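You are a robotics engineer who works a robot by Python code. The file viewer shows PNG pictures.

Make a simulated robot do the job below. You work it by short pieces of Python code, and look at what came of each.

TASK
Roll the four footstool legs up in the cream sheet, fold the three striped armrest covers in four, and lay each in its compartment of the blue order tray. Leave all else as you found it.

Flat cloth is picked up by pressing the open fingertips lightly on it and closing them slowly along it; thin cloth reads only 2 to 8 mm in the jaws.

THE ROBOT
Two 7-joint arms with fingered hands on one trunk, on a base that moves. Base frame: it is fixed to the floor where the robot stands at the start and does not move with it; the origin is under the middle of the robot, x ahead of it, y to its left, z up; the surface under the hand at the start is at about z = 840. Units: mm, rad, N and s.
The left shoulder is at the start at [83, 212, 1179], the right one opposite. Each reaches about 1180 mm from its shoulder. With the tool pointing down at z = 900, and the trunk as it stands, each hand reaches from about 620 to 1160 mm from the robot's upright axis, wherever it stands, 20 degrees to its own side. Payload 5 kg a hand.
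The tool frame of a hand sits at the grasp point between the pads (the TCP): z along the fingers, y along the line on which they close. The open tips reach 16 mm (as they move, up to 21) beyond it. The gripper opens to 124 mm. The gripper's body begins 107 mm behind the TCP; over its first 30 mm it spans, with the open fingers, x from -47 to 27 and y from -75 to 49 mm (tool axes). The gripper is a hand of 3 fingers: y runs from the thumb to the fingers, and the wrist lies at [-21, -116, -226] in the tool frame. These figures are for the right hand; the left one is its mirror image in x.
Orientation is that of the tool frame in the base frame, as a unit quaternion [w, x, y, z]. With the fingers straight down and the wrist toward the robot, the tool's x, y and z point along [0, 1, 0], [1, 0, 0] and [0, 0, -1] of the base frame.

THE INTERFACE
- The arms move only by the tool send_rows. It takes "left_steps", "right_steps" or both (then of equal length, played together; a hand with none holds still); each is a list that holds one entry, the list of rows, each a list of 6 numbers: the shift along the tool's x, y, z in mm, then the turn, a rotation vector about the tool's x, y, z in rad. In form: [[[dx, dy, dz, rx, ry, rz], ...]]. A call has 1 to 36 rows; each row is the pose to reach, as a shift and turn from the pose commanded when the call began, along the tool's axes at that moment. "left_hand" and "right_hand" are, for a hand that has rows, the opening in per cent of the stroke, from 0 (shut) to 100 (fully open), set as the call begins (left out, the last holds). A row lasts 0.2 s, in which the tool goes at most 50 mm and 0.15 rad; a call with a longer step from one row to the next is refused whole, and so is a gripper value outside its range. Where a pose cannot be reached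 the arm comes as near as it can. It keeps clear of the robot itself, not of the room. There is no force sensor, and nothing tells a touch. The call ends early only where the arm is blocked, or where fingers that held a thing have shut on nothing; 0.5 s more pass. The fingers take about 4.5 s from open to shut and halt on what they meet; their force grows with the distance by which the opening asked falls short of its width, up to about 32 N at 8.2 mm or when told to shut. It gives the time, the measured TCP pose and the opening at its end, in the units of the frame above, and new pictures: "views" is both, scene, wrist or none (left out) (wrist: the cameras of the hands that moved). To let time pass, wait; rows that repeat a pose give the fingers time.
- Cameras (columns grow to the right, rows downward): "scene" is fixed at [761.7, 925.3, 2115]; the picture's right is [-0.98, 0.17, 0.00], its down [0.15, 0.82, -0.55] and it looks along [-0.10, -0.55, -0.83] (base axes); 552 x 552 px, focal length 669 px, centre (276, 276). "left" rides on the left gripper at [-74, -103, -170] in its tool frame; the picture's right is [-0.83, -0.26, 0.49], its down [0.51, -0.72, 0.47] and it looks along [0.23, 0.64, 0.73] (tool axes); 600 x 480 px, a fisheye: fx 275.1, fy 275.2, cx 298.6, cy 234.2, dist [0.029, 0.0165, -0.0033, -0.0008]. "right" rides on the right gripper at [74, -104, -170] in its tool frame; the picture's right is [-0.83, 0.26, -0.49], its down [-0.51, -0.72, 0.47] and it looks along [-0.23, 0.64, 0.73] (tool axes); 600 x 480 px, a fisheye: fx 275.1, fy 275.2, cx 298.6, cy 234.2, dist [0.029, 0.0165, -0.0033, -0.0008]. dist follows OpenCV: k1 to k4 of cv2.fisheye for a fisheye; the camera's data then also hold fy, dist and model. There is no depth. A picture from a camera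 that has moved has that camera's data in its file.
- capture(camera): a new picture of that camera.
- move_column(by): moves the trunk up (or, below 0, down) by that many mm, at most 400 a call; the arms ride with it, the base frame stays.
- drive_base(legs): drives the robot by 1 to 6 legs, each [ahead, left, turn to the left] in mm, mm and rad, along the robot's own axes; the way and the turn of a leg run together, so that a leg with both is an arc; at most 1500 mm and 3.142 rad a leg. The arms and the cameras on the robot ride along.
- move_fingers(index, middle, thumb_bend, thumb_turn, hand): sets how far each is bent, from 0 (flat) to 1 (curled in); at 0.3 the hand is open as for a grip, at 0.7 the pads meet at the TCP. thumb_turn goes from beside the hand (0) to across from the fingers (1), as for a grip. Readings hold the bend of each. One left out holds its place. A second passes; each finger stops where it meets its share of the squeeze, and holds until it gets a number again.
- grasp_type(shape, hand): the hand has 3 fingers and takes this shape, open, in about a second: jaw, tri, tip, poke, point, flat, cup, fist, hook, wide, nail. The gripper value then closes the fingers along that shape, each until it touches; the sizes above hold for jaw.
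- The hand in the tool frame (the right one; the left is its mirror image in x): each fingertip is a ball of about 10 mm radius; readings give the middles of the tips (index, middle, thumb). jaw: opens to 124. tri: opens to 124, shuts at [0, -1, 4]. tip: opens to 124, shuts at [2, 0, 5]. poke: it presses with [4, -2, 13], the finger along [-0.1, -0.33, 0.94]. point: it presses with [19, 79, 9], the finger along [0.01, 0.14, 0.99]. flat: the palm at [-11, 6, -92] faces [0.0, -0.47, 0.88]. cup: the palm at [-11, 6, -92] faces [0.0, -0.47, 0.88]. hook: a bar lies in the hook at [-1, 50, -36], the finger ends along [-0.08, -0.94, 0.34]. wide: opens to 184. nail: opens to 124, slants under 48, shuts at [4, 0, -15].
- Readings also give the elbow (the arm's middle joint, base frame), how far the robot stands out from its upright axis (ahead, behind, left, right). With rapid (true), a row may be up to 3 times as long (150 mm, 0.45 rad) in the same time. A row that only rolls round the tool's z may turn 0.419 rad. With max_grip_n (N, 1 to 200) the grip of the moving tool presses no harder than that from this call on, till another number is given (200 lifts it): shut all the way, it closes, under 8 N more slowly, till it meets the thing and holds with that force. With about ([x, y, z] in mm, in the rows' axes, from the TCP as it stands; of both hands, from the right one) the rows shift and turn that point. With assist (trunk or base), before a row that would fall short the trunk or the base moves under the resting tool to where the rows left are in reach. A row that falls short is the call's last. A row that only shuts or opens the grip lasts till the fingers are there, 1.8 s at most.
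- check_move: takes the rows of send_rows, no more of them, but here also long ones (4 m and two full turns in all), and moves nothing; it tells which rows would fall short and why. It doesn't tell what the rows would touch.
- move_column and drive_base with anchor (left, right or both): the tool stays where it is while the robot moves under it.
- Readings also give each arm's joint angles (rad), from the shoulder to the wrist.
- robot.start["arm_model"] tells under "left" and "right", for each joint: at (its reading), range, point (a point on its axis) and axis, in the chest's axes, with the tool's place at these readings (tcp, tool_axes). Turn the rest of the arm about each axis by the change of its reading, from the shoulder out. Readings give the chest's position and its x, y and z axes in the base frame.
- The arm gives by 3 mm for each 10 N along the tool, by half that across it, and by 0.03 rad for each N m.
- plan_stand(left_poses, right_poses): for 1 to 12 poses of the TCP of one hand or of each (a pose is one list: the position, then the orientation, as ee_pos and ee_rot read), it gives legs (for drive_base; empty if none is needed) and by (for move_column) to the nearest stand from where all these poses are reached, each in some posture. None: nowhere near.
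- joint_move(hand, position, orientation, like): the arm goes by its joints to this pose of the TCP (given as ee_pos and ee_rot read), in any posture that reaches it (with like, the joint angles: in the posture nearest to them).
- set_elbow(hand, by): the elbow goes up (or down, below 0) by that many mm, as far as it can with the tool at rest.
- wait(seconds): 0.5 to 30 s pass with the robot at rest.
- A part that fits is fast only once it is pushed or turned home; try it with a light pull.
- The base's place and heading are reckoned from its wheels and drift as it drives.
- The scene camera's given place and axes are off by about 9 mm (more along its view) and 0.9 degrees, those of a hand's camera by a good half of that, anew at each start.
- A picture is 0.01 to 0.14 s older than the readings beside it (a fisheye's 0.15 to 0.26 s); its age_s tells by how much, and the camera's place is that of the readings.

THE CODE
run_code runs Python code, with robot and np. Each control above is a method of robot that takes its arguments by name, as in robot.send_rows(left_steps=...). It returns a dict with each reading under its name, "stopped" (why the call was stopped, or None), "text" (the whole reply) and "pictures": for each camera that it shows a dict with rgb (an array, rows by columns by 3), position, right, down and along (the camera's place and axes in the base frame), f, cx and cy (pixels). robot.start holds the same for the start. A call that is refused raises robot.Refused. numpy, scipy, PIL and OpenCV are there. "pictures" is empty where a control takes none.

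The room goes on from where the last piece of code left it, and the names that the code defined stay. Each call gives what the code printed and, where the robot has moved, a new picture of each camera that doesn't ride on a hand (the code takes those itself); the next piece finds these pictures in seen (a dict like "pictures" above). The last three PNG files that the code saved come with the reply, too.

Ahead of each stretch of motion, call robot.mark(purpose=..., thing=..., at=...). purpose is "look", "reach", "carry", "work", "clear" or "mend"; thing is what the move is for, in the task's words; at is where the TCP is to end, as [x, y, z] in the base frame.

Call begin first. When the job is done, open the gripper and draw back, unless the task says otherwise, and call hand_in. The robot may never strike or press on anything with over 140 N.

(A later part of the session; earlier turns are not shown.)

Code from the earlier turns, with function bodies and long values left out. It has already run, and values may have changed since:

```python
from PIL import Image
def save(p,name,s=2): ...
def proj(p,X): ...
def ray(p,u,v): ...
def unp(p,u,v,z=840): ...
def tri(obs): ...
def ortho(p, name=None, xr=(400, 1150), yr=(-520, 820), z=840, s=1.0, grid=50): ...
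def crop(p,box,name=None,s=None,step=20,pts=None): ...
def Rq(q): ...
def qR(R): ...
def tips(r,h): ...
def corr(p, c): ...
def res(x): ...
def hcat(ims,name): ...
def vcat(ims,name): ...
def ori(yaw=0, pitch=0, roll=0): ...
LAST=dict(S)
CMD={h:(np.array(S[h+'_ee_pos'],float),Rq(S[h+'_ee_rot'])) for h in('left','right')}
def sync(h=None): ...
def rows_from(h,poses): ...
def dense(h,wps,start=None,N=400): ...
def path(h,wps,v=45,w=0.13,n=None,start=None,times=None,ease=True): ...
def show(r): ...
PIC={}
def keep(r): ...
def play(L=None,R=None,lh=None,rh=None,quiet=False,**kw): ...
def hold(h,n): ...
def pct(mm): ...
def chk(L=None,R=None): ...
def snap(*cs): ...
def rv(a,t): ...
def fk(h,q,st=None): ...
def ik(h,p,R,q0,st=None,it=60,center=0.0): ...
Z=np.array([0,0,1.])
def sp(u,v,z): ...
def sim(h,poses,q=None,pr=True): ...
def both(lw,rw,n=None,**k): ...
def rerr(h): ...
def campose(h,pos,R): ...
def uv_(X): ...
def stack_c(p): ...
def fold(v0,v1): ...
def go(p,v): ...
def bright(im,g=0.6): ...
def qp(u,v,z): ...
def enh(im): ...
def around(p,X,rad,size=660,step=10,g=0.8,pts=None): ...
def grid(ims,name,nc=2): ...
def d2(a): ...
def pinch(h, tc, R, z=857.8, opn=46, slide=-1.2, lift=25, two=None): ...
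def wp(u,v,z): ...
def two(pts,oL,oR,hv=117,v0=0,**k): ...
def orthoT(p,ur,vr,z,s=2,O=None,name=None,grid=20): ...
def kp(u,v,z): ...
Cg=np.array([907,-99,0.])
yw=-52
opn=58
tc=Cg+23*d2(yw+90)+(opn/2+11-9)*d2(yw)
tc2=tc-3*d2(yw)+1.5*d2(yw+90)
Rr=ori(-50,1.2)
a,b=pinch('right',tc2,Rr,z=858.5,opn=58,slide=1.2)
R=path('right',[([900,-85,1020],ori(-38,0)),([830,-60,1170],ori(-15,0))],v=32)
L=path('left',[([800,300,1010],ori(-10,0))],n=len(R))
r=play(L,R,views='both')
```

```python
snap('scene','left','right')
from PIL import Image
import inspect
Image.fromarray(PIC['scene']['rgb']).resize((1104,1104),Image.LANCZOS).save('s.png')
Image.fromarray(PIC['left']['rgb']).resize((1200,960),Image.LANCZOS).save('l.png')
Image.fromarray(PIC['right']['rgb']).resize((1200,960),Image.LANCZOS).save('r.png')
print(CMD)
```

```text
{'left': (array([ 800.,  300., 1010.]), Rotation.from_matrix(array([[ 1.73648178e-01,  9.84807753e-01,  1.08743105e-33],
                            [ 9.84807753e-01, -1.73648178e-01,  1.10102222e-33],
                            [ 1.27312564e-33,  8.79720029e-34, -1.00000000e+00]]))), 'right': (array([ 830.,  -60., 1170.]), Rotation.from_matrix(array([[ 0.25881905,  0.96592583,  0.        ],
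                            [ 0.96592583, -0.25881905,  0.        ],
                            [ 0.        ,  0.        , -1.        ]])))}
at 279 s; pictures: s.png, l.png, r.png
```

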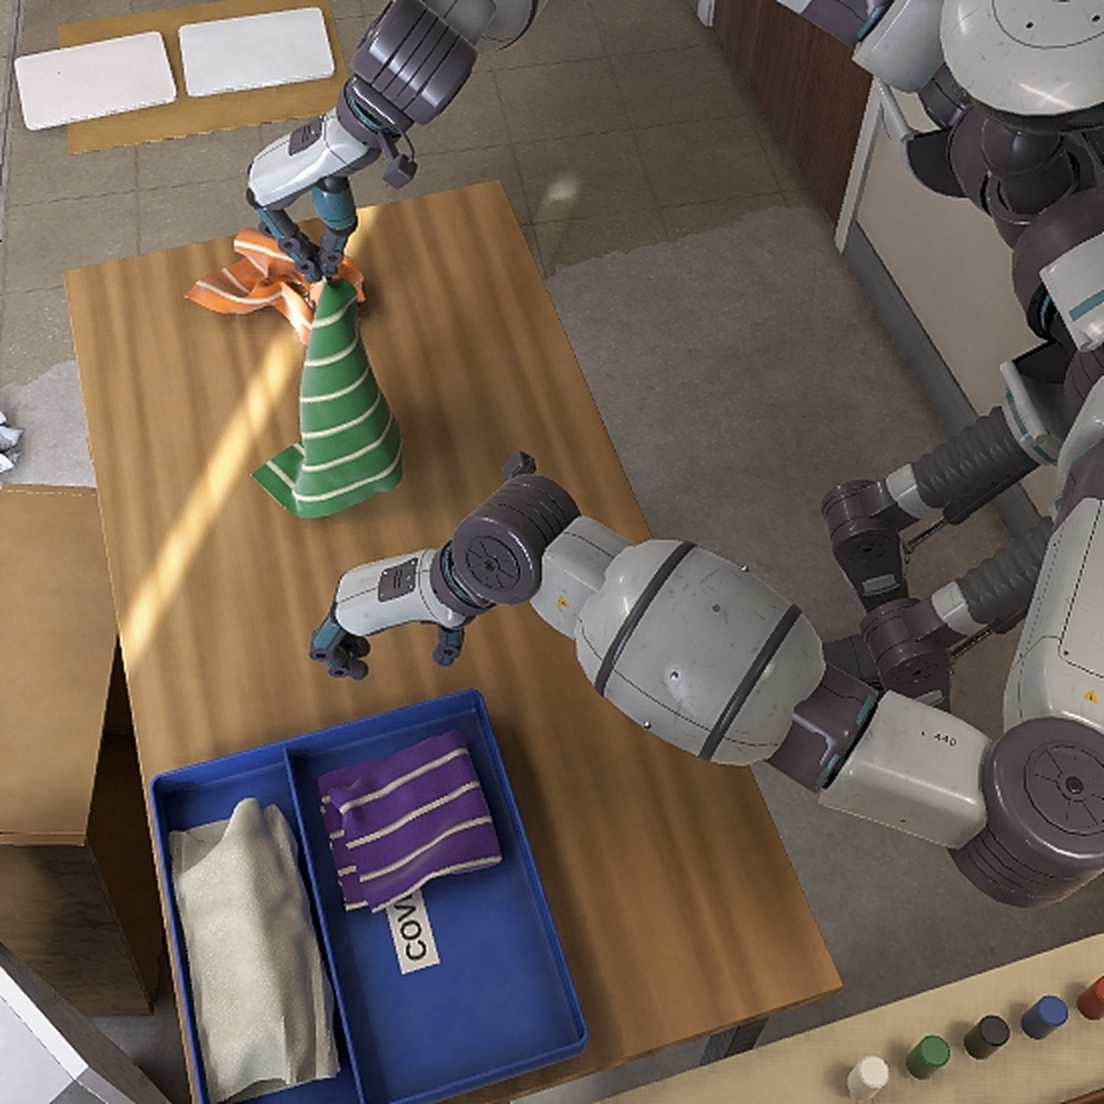

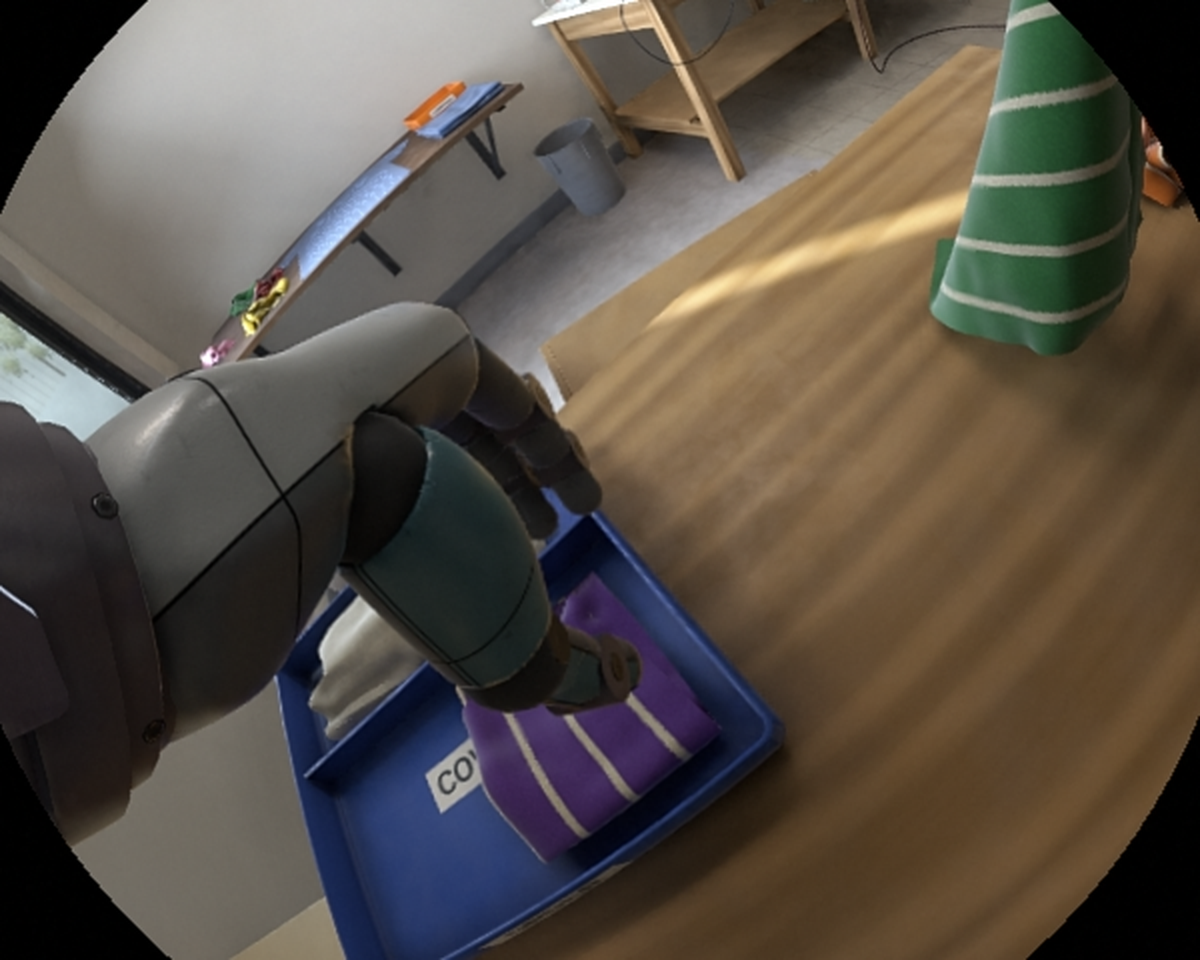

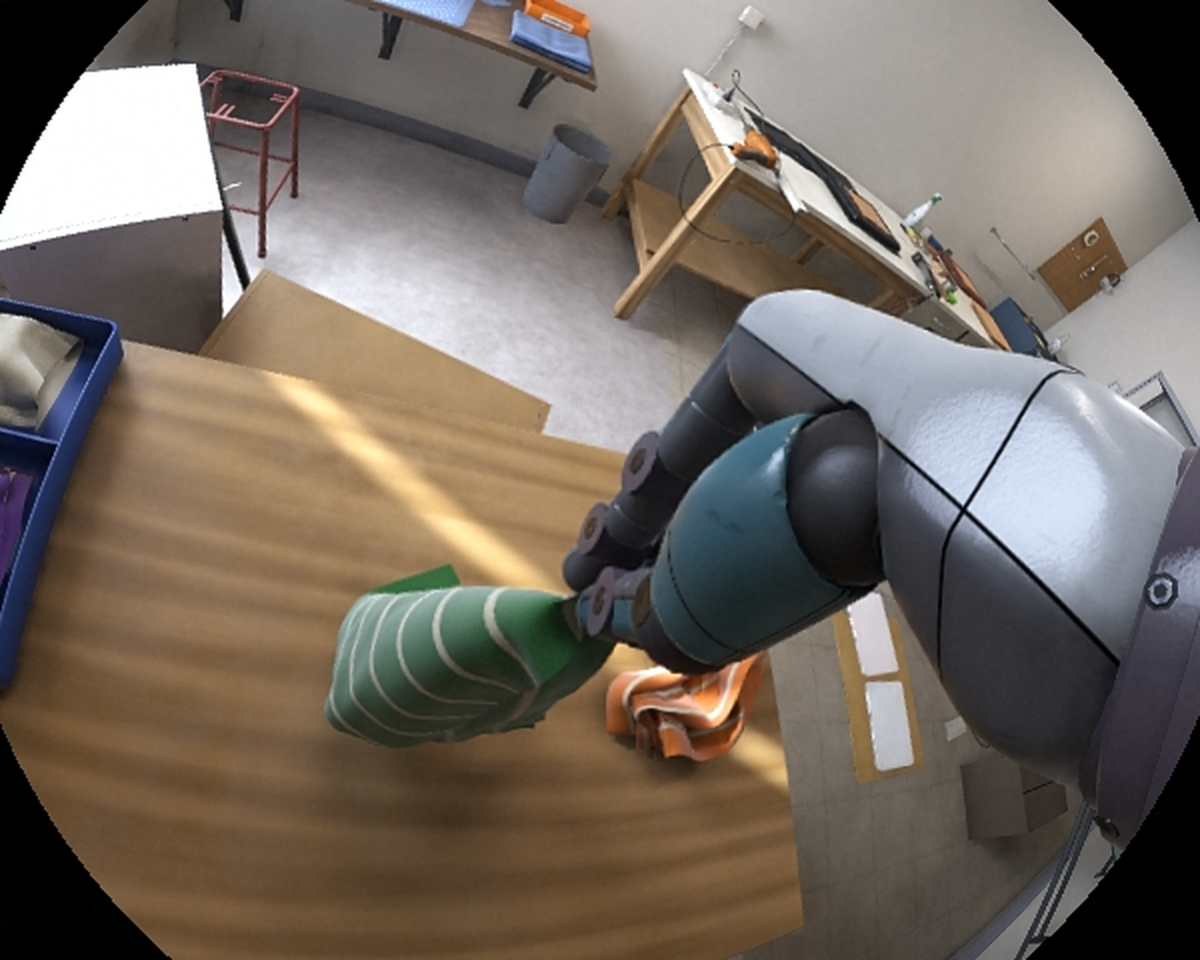

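```python
a=crop(PIC['scene'],(110,120,230,280),s=7); 
b=crop(PIC['right'],(150,260,320,390),s=7)
c=crop(PIC['left'],(450,0,600,200),s=6)
print(type(a))
def sv(x,n):
    if isinstance(x,np.ndarray): Image.fromarray(x).save(n)
    else: x.save(n)
sv(a,'a.png');sv(b,'b.png');sv(c,'c.png')
```

```text
<class 'PIL.Image.Image'>
at 279 s; pictures: a.png, b.png, c.png
```

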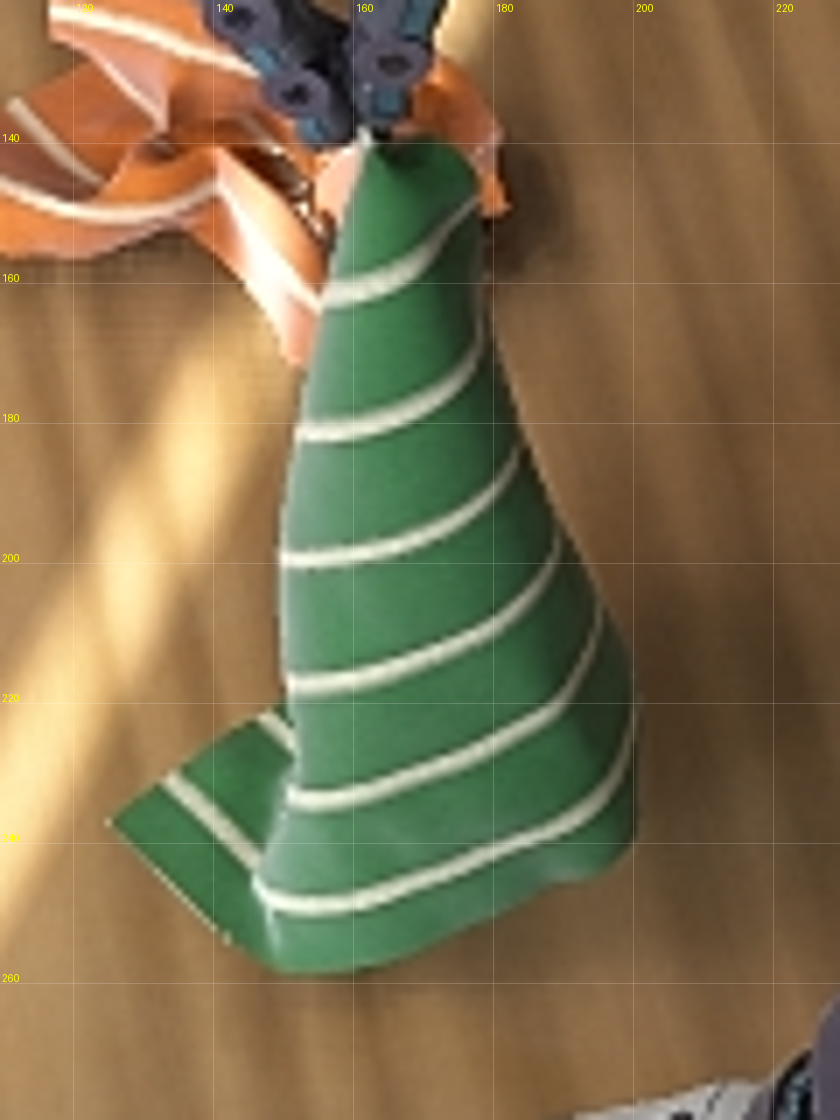

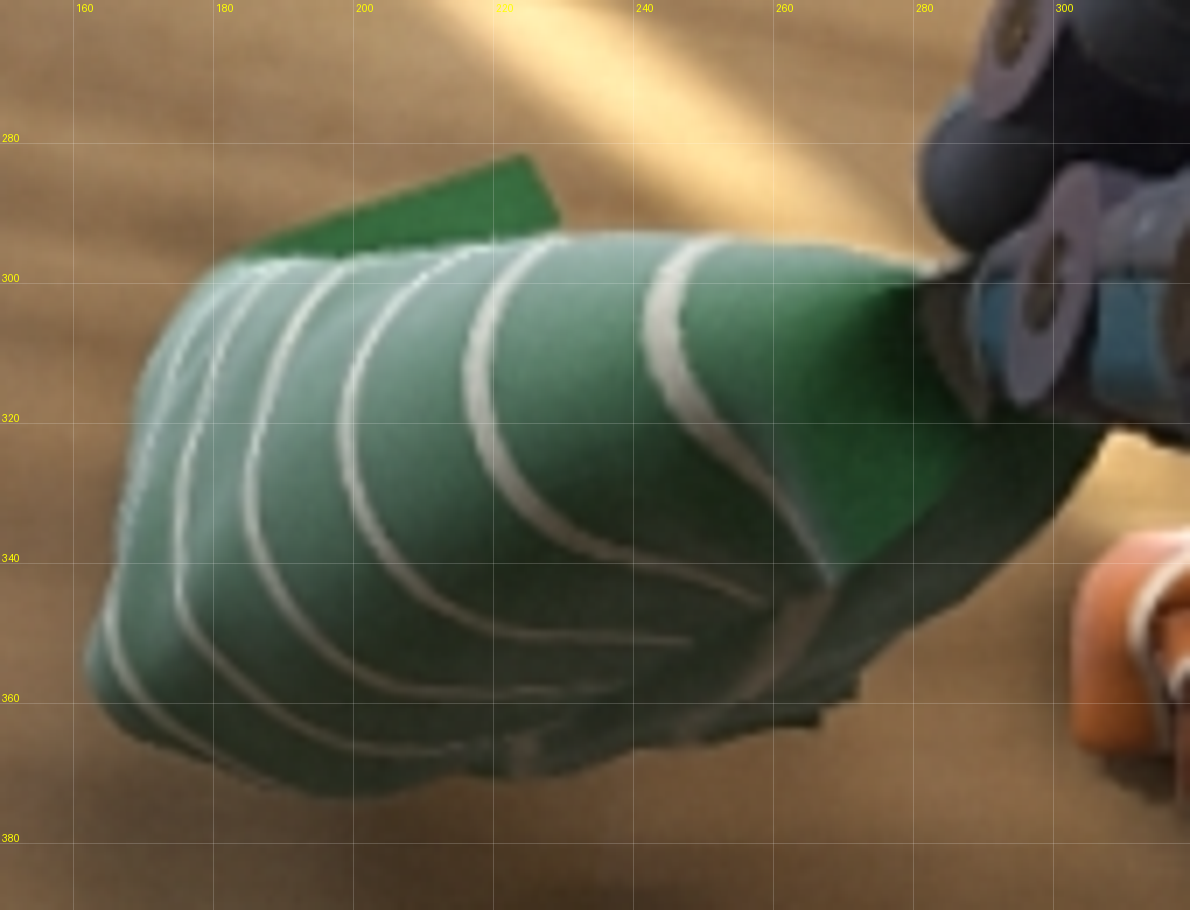

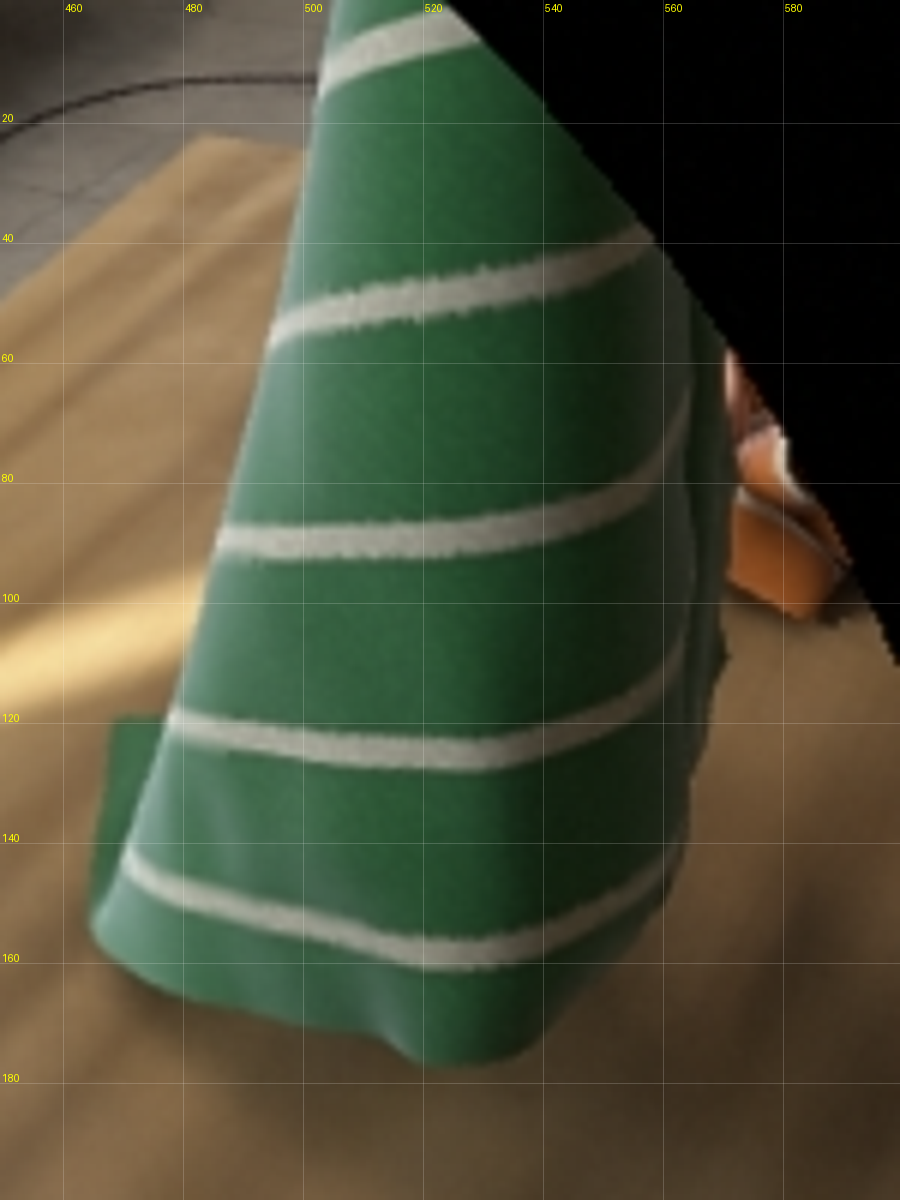

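```python
S,Lp,Rp=PIC['scene'],PIC['left'],PIC['right']
print('E',tri([(S,125,237),(Rp,225,282),(Lp,468,119)]))
print('bulge',tri([(S,197,243),(Rp,163,358),(Lp,530,177)]))
for r in [(267,363),(272,358)]:
    for l in [(570,108),(565,135),(560,150)]:
        print(r,l,tri([(Rp,*r),(Lp,*l)]))
b=crop(Rp,(190,320,310,385),s=10)
arr=np.array(b).astype(float)/255
arr=np.clip(arr*2.6,0,1)**0.9
Image.fromarray((arr*255).astype(np.uint8)).save('b.png')
c=crop(Lp,(530,40,600,180),s=8)
arr=np.array(c).astype(float)/255
arr=np.clip(arr*2.6,0,1)**0.9
Image.fromarray((arr*255).astype(np.uint8)).save('c.png')
```

```text
E (array([956.2, -65.1, 843.6]), array([1.5, 1.1, 0.7]))
bulge (array([786. ,  18.7, 895.3]), array([2.7, 1. , 3.6]))
(267, 363) (570, 108) (array([ 810.4, -150.4,  890.7]), array([0.2, 0.2]))
(267, 363) (565, 135) (array([ 821.1, -186.2,  805.3]), array([0.5, 0.5]))
(267, 363) (560, 150) (array([ 830.8, -212.7,  740.8]), array([0.7, 0.7]))
(272, 358) (570, 108) (array([ 818.8, -164.8,  879.3]), array([3.2, 3.2]))
(272, 358) (565, 135) (array([ 831.6, -205.1,  787.8]), array([4.7, 4.7]))
(272, 358) (560, 150) (array([ 843.3, -235.6,  717.5]), array([4., 4.]))
at 279 s; pictures: b.png, c.png
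```

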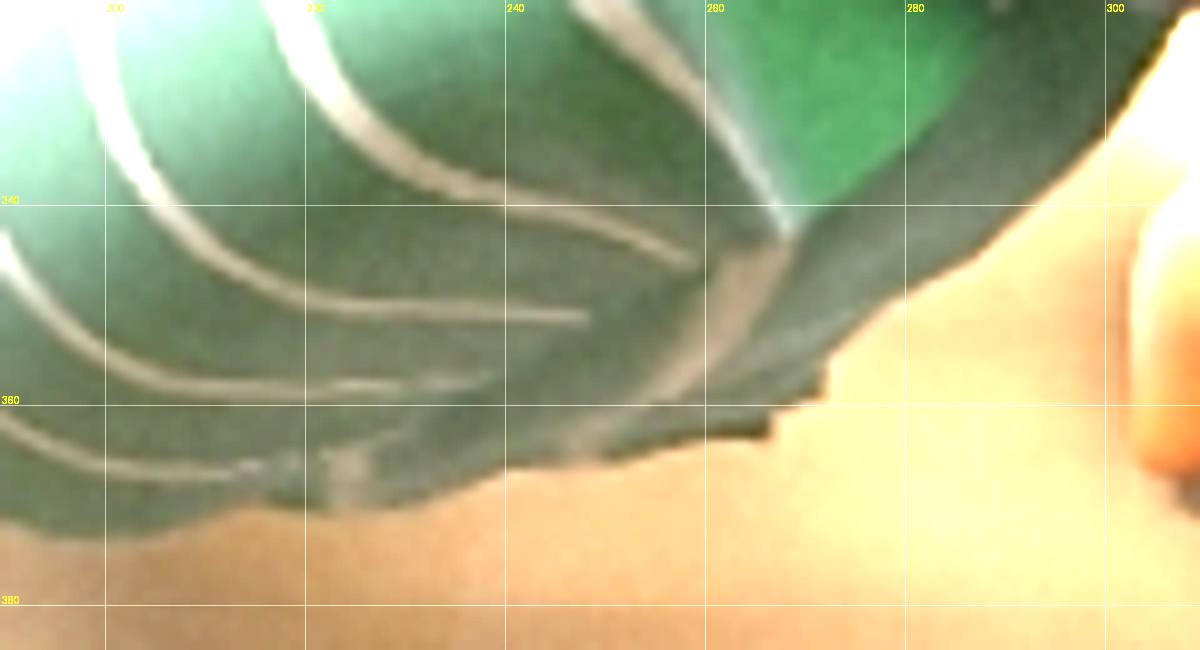

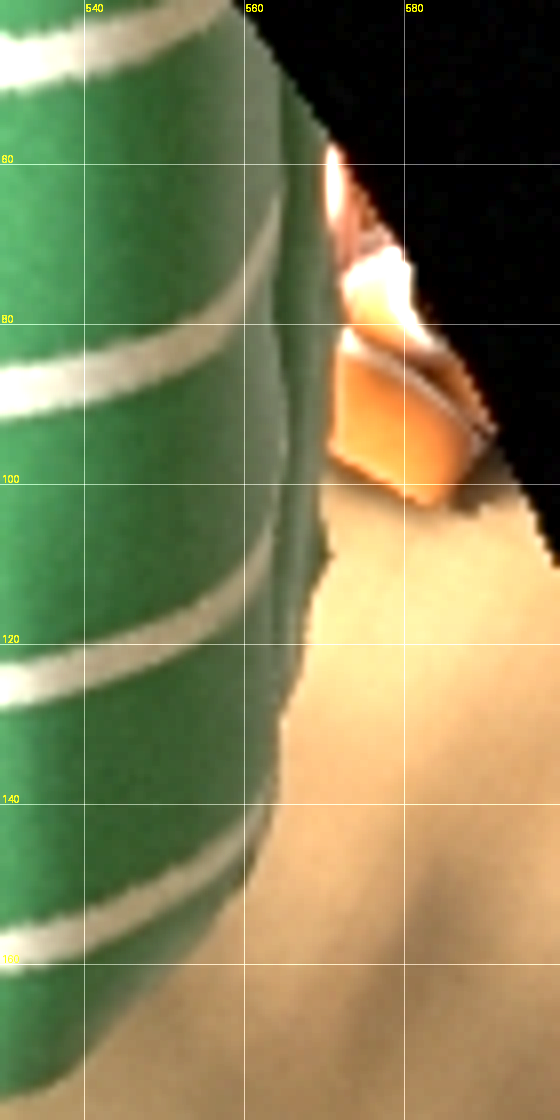

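```python
print(tri([(Rp,213,370),(Lp,560,150)]))
print(LAST['right'] if isinstance(LAST,dict) and 'right' in LAST else list(LAST.keys()))
for yaw,z in [(-105,1240),(-135,1240),(-165,1240),(-195,1240)]:
    W=path('right',[(np.array([830,-60,z]),ori(yaw,0))])
    print(yaw,len(W))
    try:
        r=chk(R=W)
    except Exception as e: print(e)
```

```text
(array([783.4, -61.6, 886. ]), array([1.4, 1.4]))
['stopped', 'text', 'time_s', 'left_ee_pos', 'left_ee_rot', 'left_gripper_width', 'left_shape', 'left_bend', 'left_fingertips', 'left_joint angles', 'left_elbow', 'right_ee_pos', 'right_ee_rot', 'right_gripper_width', 'right_shape', 'right_bend', 'right_fingertips', 'right_joint angles', 'right_elbow', 'trunk travel left (down, up)', 'robot x, y, heading', 'stands out', 'chest position', 'chest axes', 'pictures', 'arm_model', "left joints allow a turn about the tool's z of", "right joints allow a turn about the tool's z of"]
-105 14
every row is in reach
right fingertips at the last pose, as now bent (base frame): [[839.0, -63.0, 1236.0], [815.0, -59.0, 1236.0], [831.0, -50.0, 1237.0]]
-135 18
right hand would fall short: row 16, 17, 18 (row 16: joint 3, 6 at its end (1 is at the shoulder); short by 6.0 mm and 0.14 rad; no clear posture reaches the last pose from here; it does with the base 100.0 mm ahead and 0.0 to the left; it does with the tool turned by [0.192, -0.192, 0.0] rad about the base axes; with assist the robot looks for a place from which the rows are in reach)
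right fingertips at the last pose, as now bent (base frame): [[836.0, -68.0, 1236.0], [817.0, -51.0, 1236.0], [836.0, -51.0, 1237.0]]
-165 22
right hand would fall short: row 16, 17, 18, 19, 20, 21, 22 (row 16: joint 3, 6 at its end (1 is at the shoulder); short by 5.0 mm and 0.14 rad; no clear posture reaches the last pose from here; it does with the base 100.0 mm ahead and 0.0 to the left and the trunk moved by 150.0; it does with the tool turned by [0.14, -0.506, 0.0] rad about the base axes; with assist the robot looks for a place from which the rows are in reach)
right fingertips at the last pose, as now bent (base frame): [[832.0, -70.0, 1236.0], [823.0, -46.0, 1236.0], [839.0, -55.0, 1237.0]]
-195 26
right hand would fall short: row 16, 17, 18, 19, 20, 21, 22, 23, 24, 25, 26 (row 16: joint 3, 6 at its end (1 is at the shoulder); short by 4.0 mm and 0.122 rad; no clear posture reaches the last pose from here; it does with the base 100.0 mm ahead and 0.0 to the left; it does with the tool turned by [-0.14, -0.506, 0.0] rad about the base axes; with assist the robot looks for a place from which the rows are in reach)
right fingertips at the last pose, as now bent (base frame): [[826.0, -69.0, 1236.0], [831.0, -45.0, 1236.0], [840.0, -61.0, 1237.0]]
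at 279 s; pictures: scene
```

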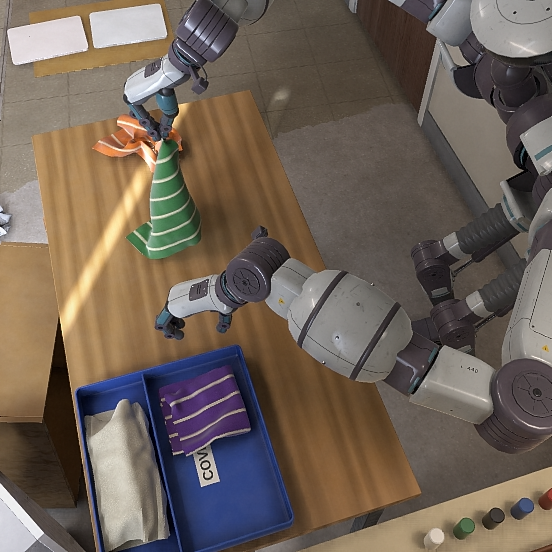

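```python
robot.mark(purpose='work',thing='green armrest cover',at=[860,-40,1240])
W=path('right',[(np.array([860,-40,1240]),ori(-108,0))],w=0.12)
r=play(R=W,views='both')
snap('scene','left','right')
S,Lp,Rp=PIC['scene'],PIC['left'],PIC['right']
crop(S,(90,90,250,290),s=5).save('a.png')
Image.fromarray(Lp['rgb']).resize((1200,960),Image.LANCZOS).save('l.png')
Image.fromarray(Rp['rgb']).resize((1200,960),Image.LANCZOS).save('r.png')
```

```text
t 283.1 stopped: None
  left [800.1, 300.0, 1009.9] err [ 0.1  0.  -0.1] rot err 0.004 w 57.4 J [ 2.12  1.07 -1.45  1.82  1.23 -1.15  0.63] elb [ 344.  614. 1184.]
  right [859.9, -40.0, 1240.2] err [-0.1  0.   0.2] rot err 0.005 w 0.0 J [ 2.75 -0.16 -2.56  0.69 -0.86  2.01 -0.88] elb [ 478. -118. 1435.]
at 283 s; pictures: scene, a.png, l.png, r.png
```

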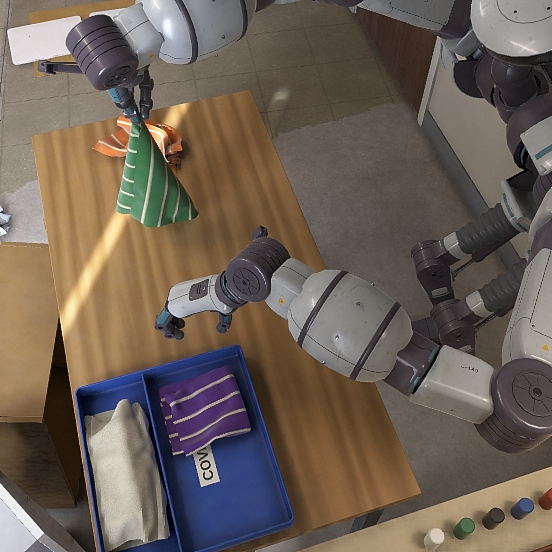

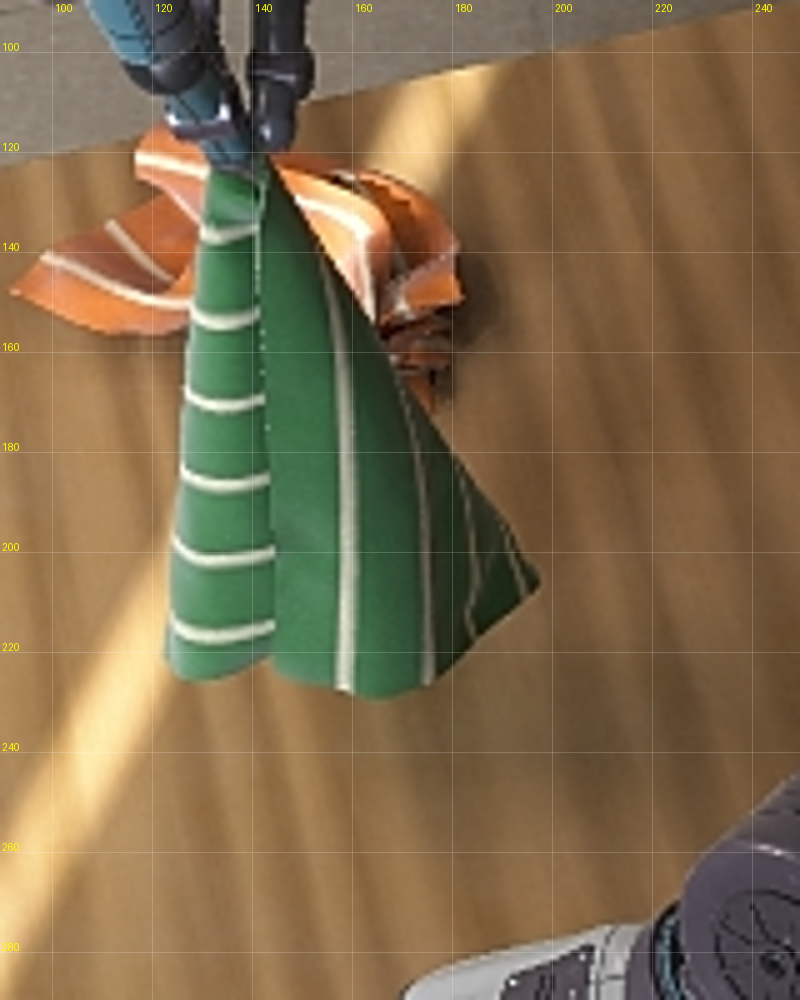

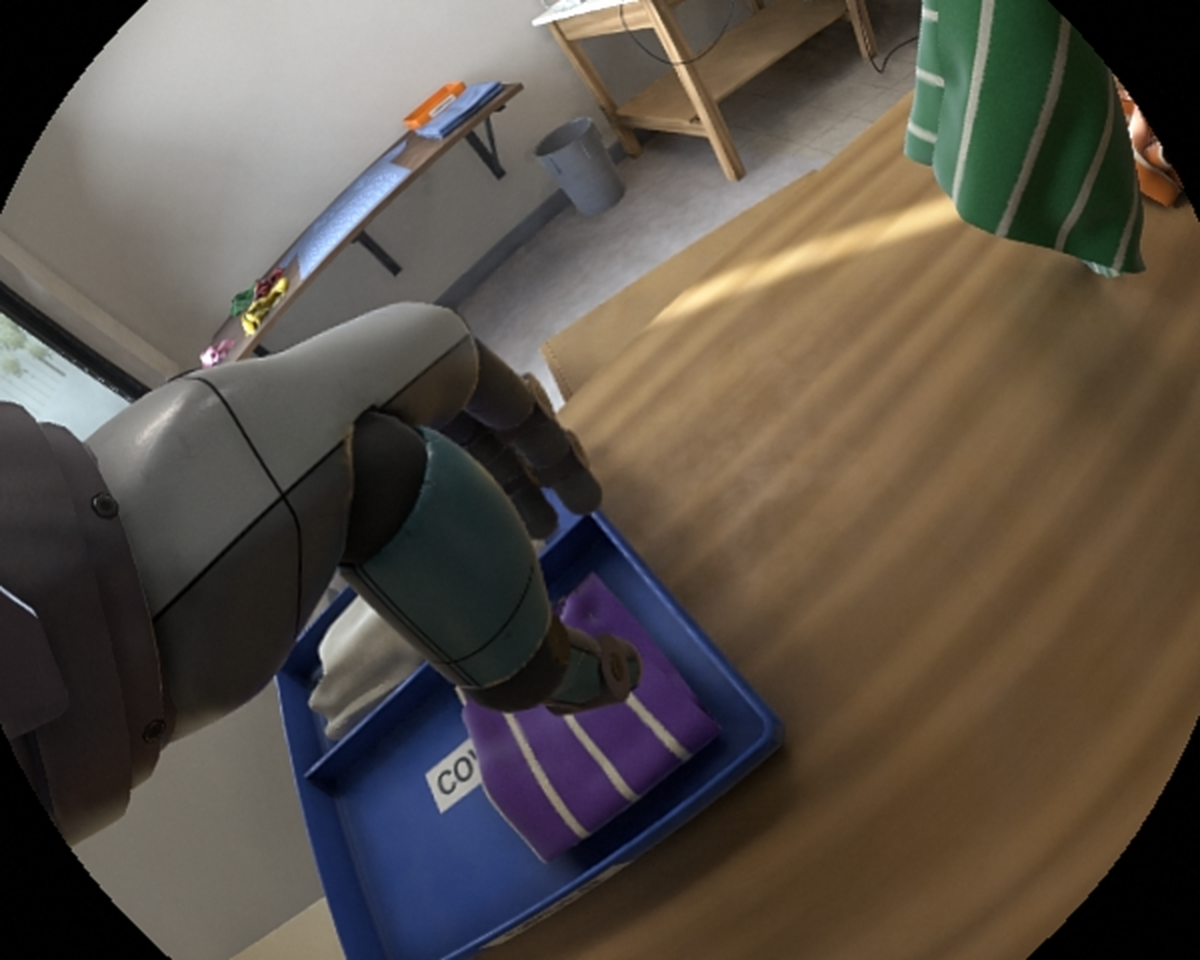

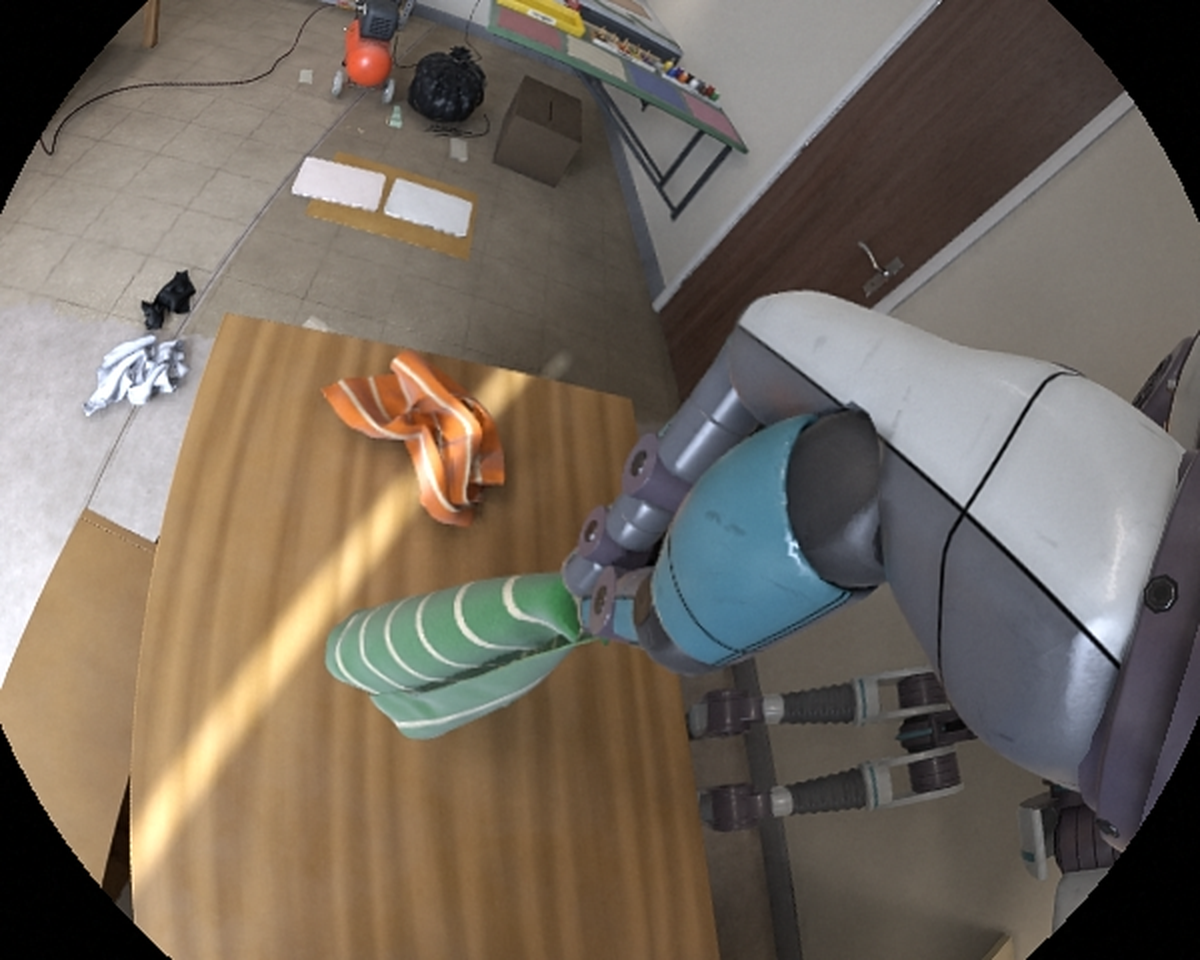

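```python
def gain(im,g=1.8):
    return Image.fromarray((np.clip(np.array(im).astype(float)*g,0,255)).astype(np.uint8))
gain(crop(Rp,(150,275,310,380),s=8),1.2).save('b.png')
gain(crop(Lp,(440,0,590,150),s=7),1.7).save('c.png')
gain(crop(S,(112,170,205,240),s=12),1.4).save('a.png')
print('B',tri([(S,144.5,221),(Lp,467,85),(Rp,186,349)]))
print('s1',tri([(S,158.5,228),(Lp,478,102),(Rp,201,363)]))
print('s2',tri([(S,175,226.5),(Lp,500,118)]))
print('s3',tri([(S,184,217),(Lp,530,125)]))
print('tip',tri([(S,197.5,206),(Lp,572,135)]))
```

```text
B (array([903.5, -15.9, 957.1]), array([10. ,  4.9,  6.3]))
s1 (array([8.754e+02, 9.000e-01, 9.489e+02]), array([10.5,  5.4,  6.5]))
s2 (array([828.5,  24.1, 968.1]), array([0.4, 0.4]))
s3 (array([808.4, -14.2, 946.3]), array([2.3, 2.3]))
tip (array([774.7, -73.2, 910.5]), array([0.2, 0.2]))
at 283 s; pictures: b.png, c.png, a.png
```

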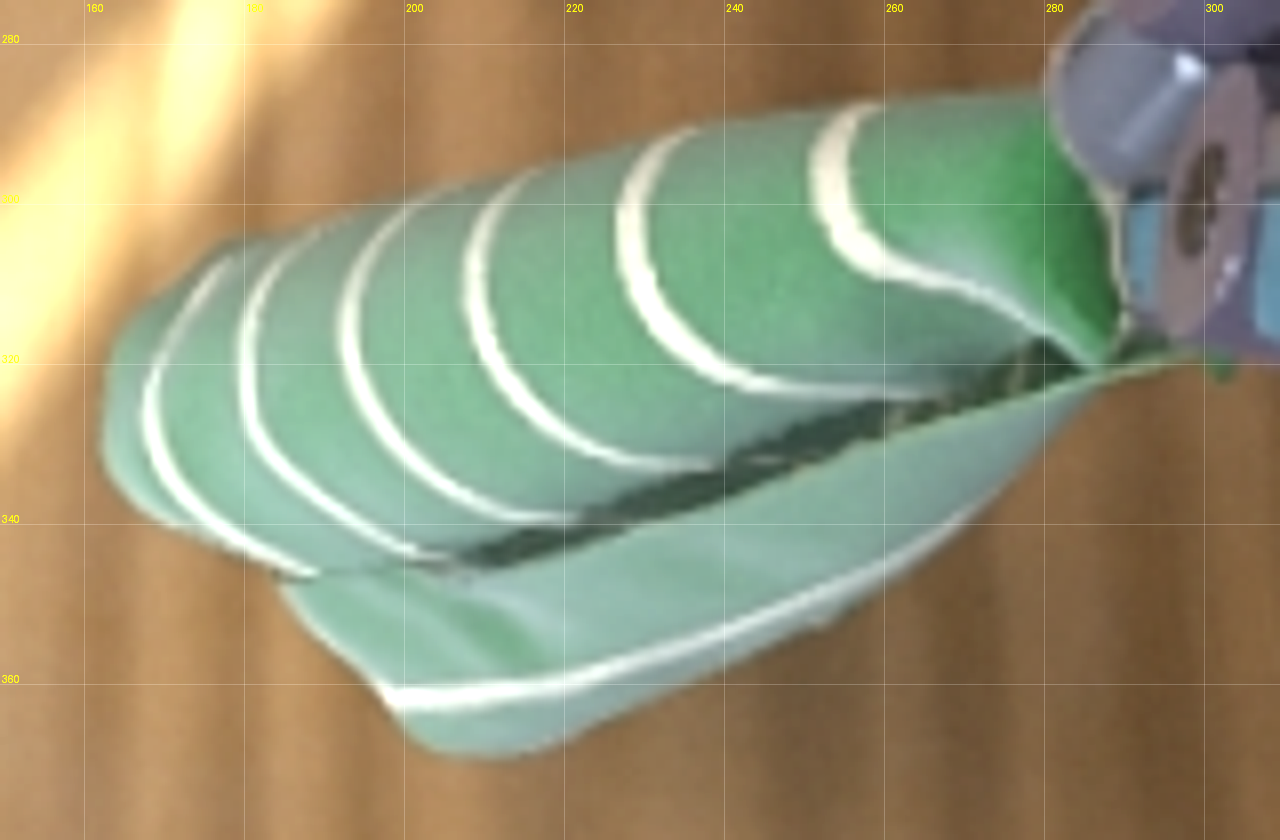

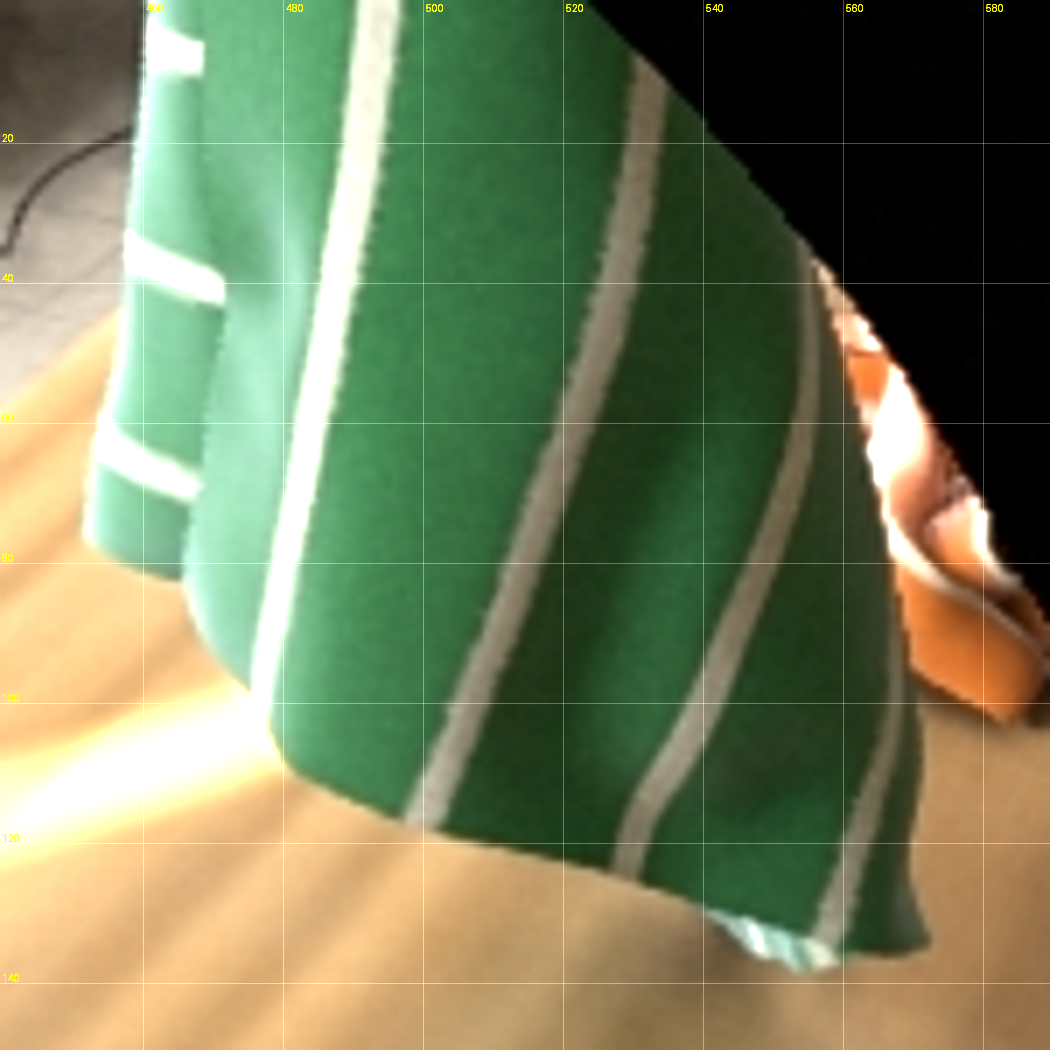

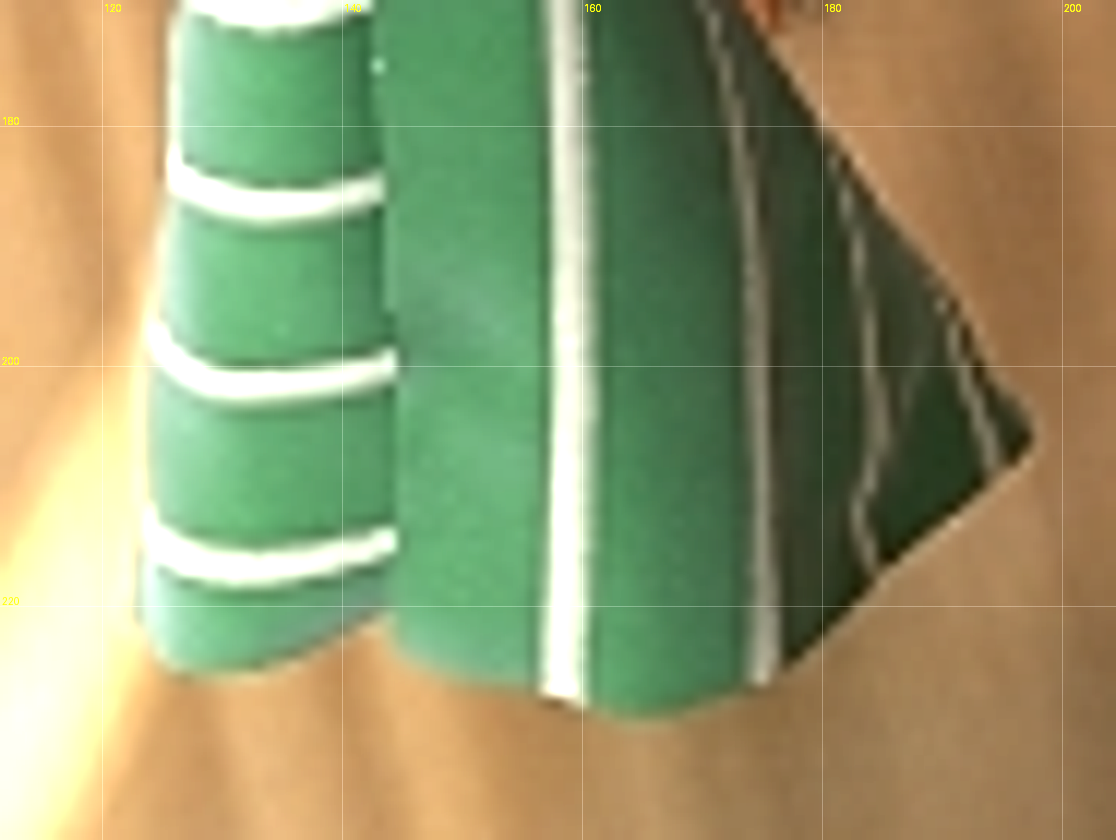

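```python
P0=np.array([893,0,1243.]); m=d2(232)
print(m)
m=np.array([m[0],m[1],0.])
def at(s,z): p=P0+m*s; p[2]=z; return p
wps=[(P0,ori(-86,0)),(at(110,1140),ori(-86,0)),(at(240,1020),ori(-86,0)),(at(330,940),ori(-86,0)),(at(375,895),ori(-86,0))]
W=path('right',wps,v=30)
print(len(W),at(375,895))
chk(R=W)
```

```text
[-0.61566148 -0.78801075  0.        ]
22 [ 662.12694675 -295.5040326   895.        ]
every row is in reach
right fingertips at the last pose, as now bent (base frame): [[672.0, -294.0, 891.0], [648.0, -300.0, 891.0], [660.0, -287.0, 892.0]]
at 287 s; pictures: scene
```

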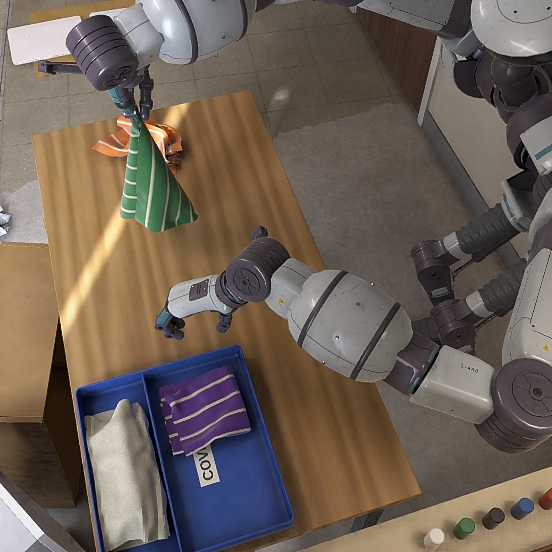

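```python
snap('scene','left','right')
S,Lp,Rp=PIC['scene'],PIC['left'],PIC['right']
gain(crop(Rp,(150,275,310,390),s=7),1.2).save('b.png')
gain(crop(Lp,(440,0,590,170),s=6),1.7).save('c.png')
gain(crop(S,(112,110,205,245),s=8),1.4).save('a.png')
```

```text
at 288 s; pictures: b.png, c.png, a.png
```

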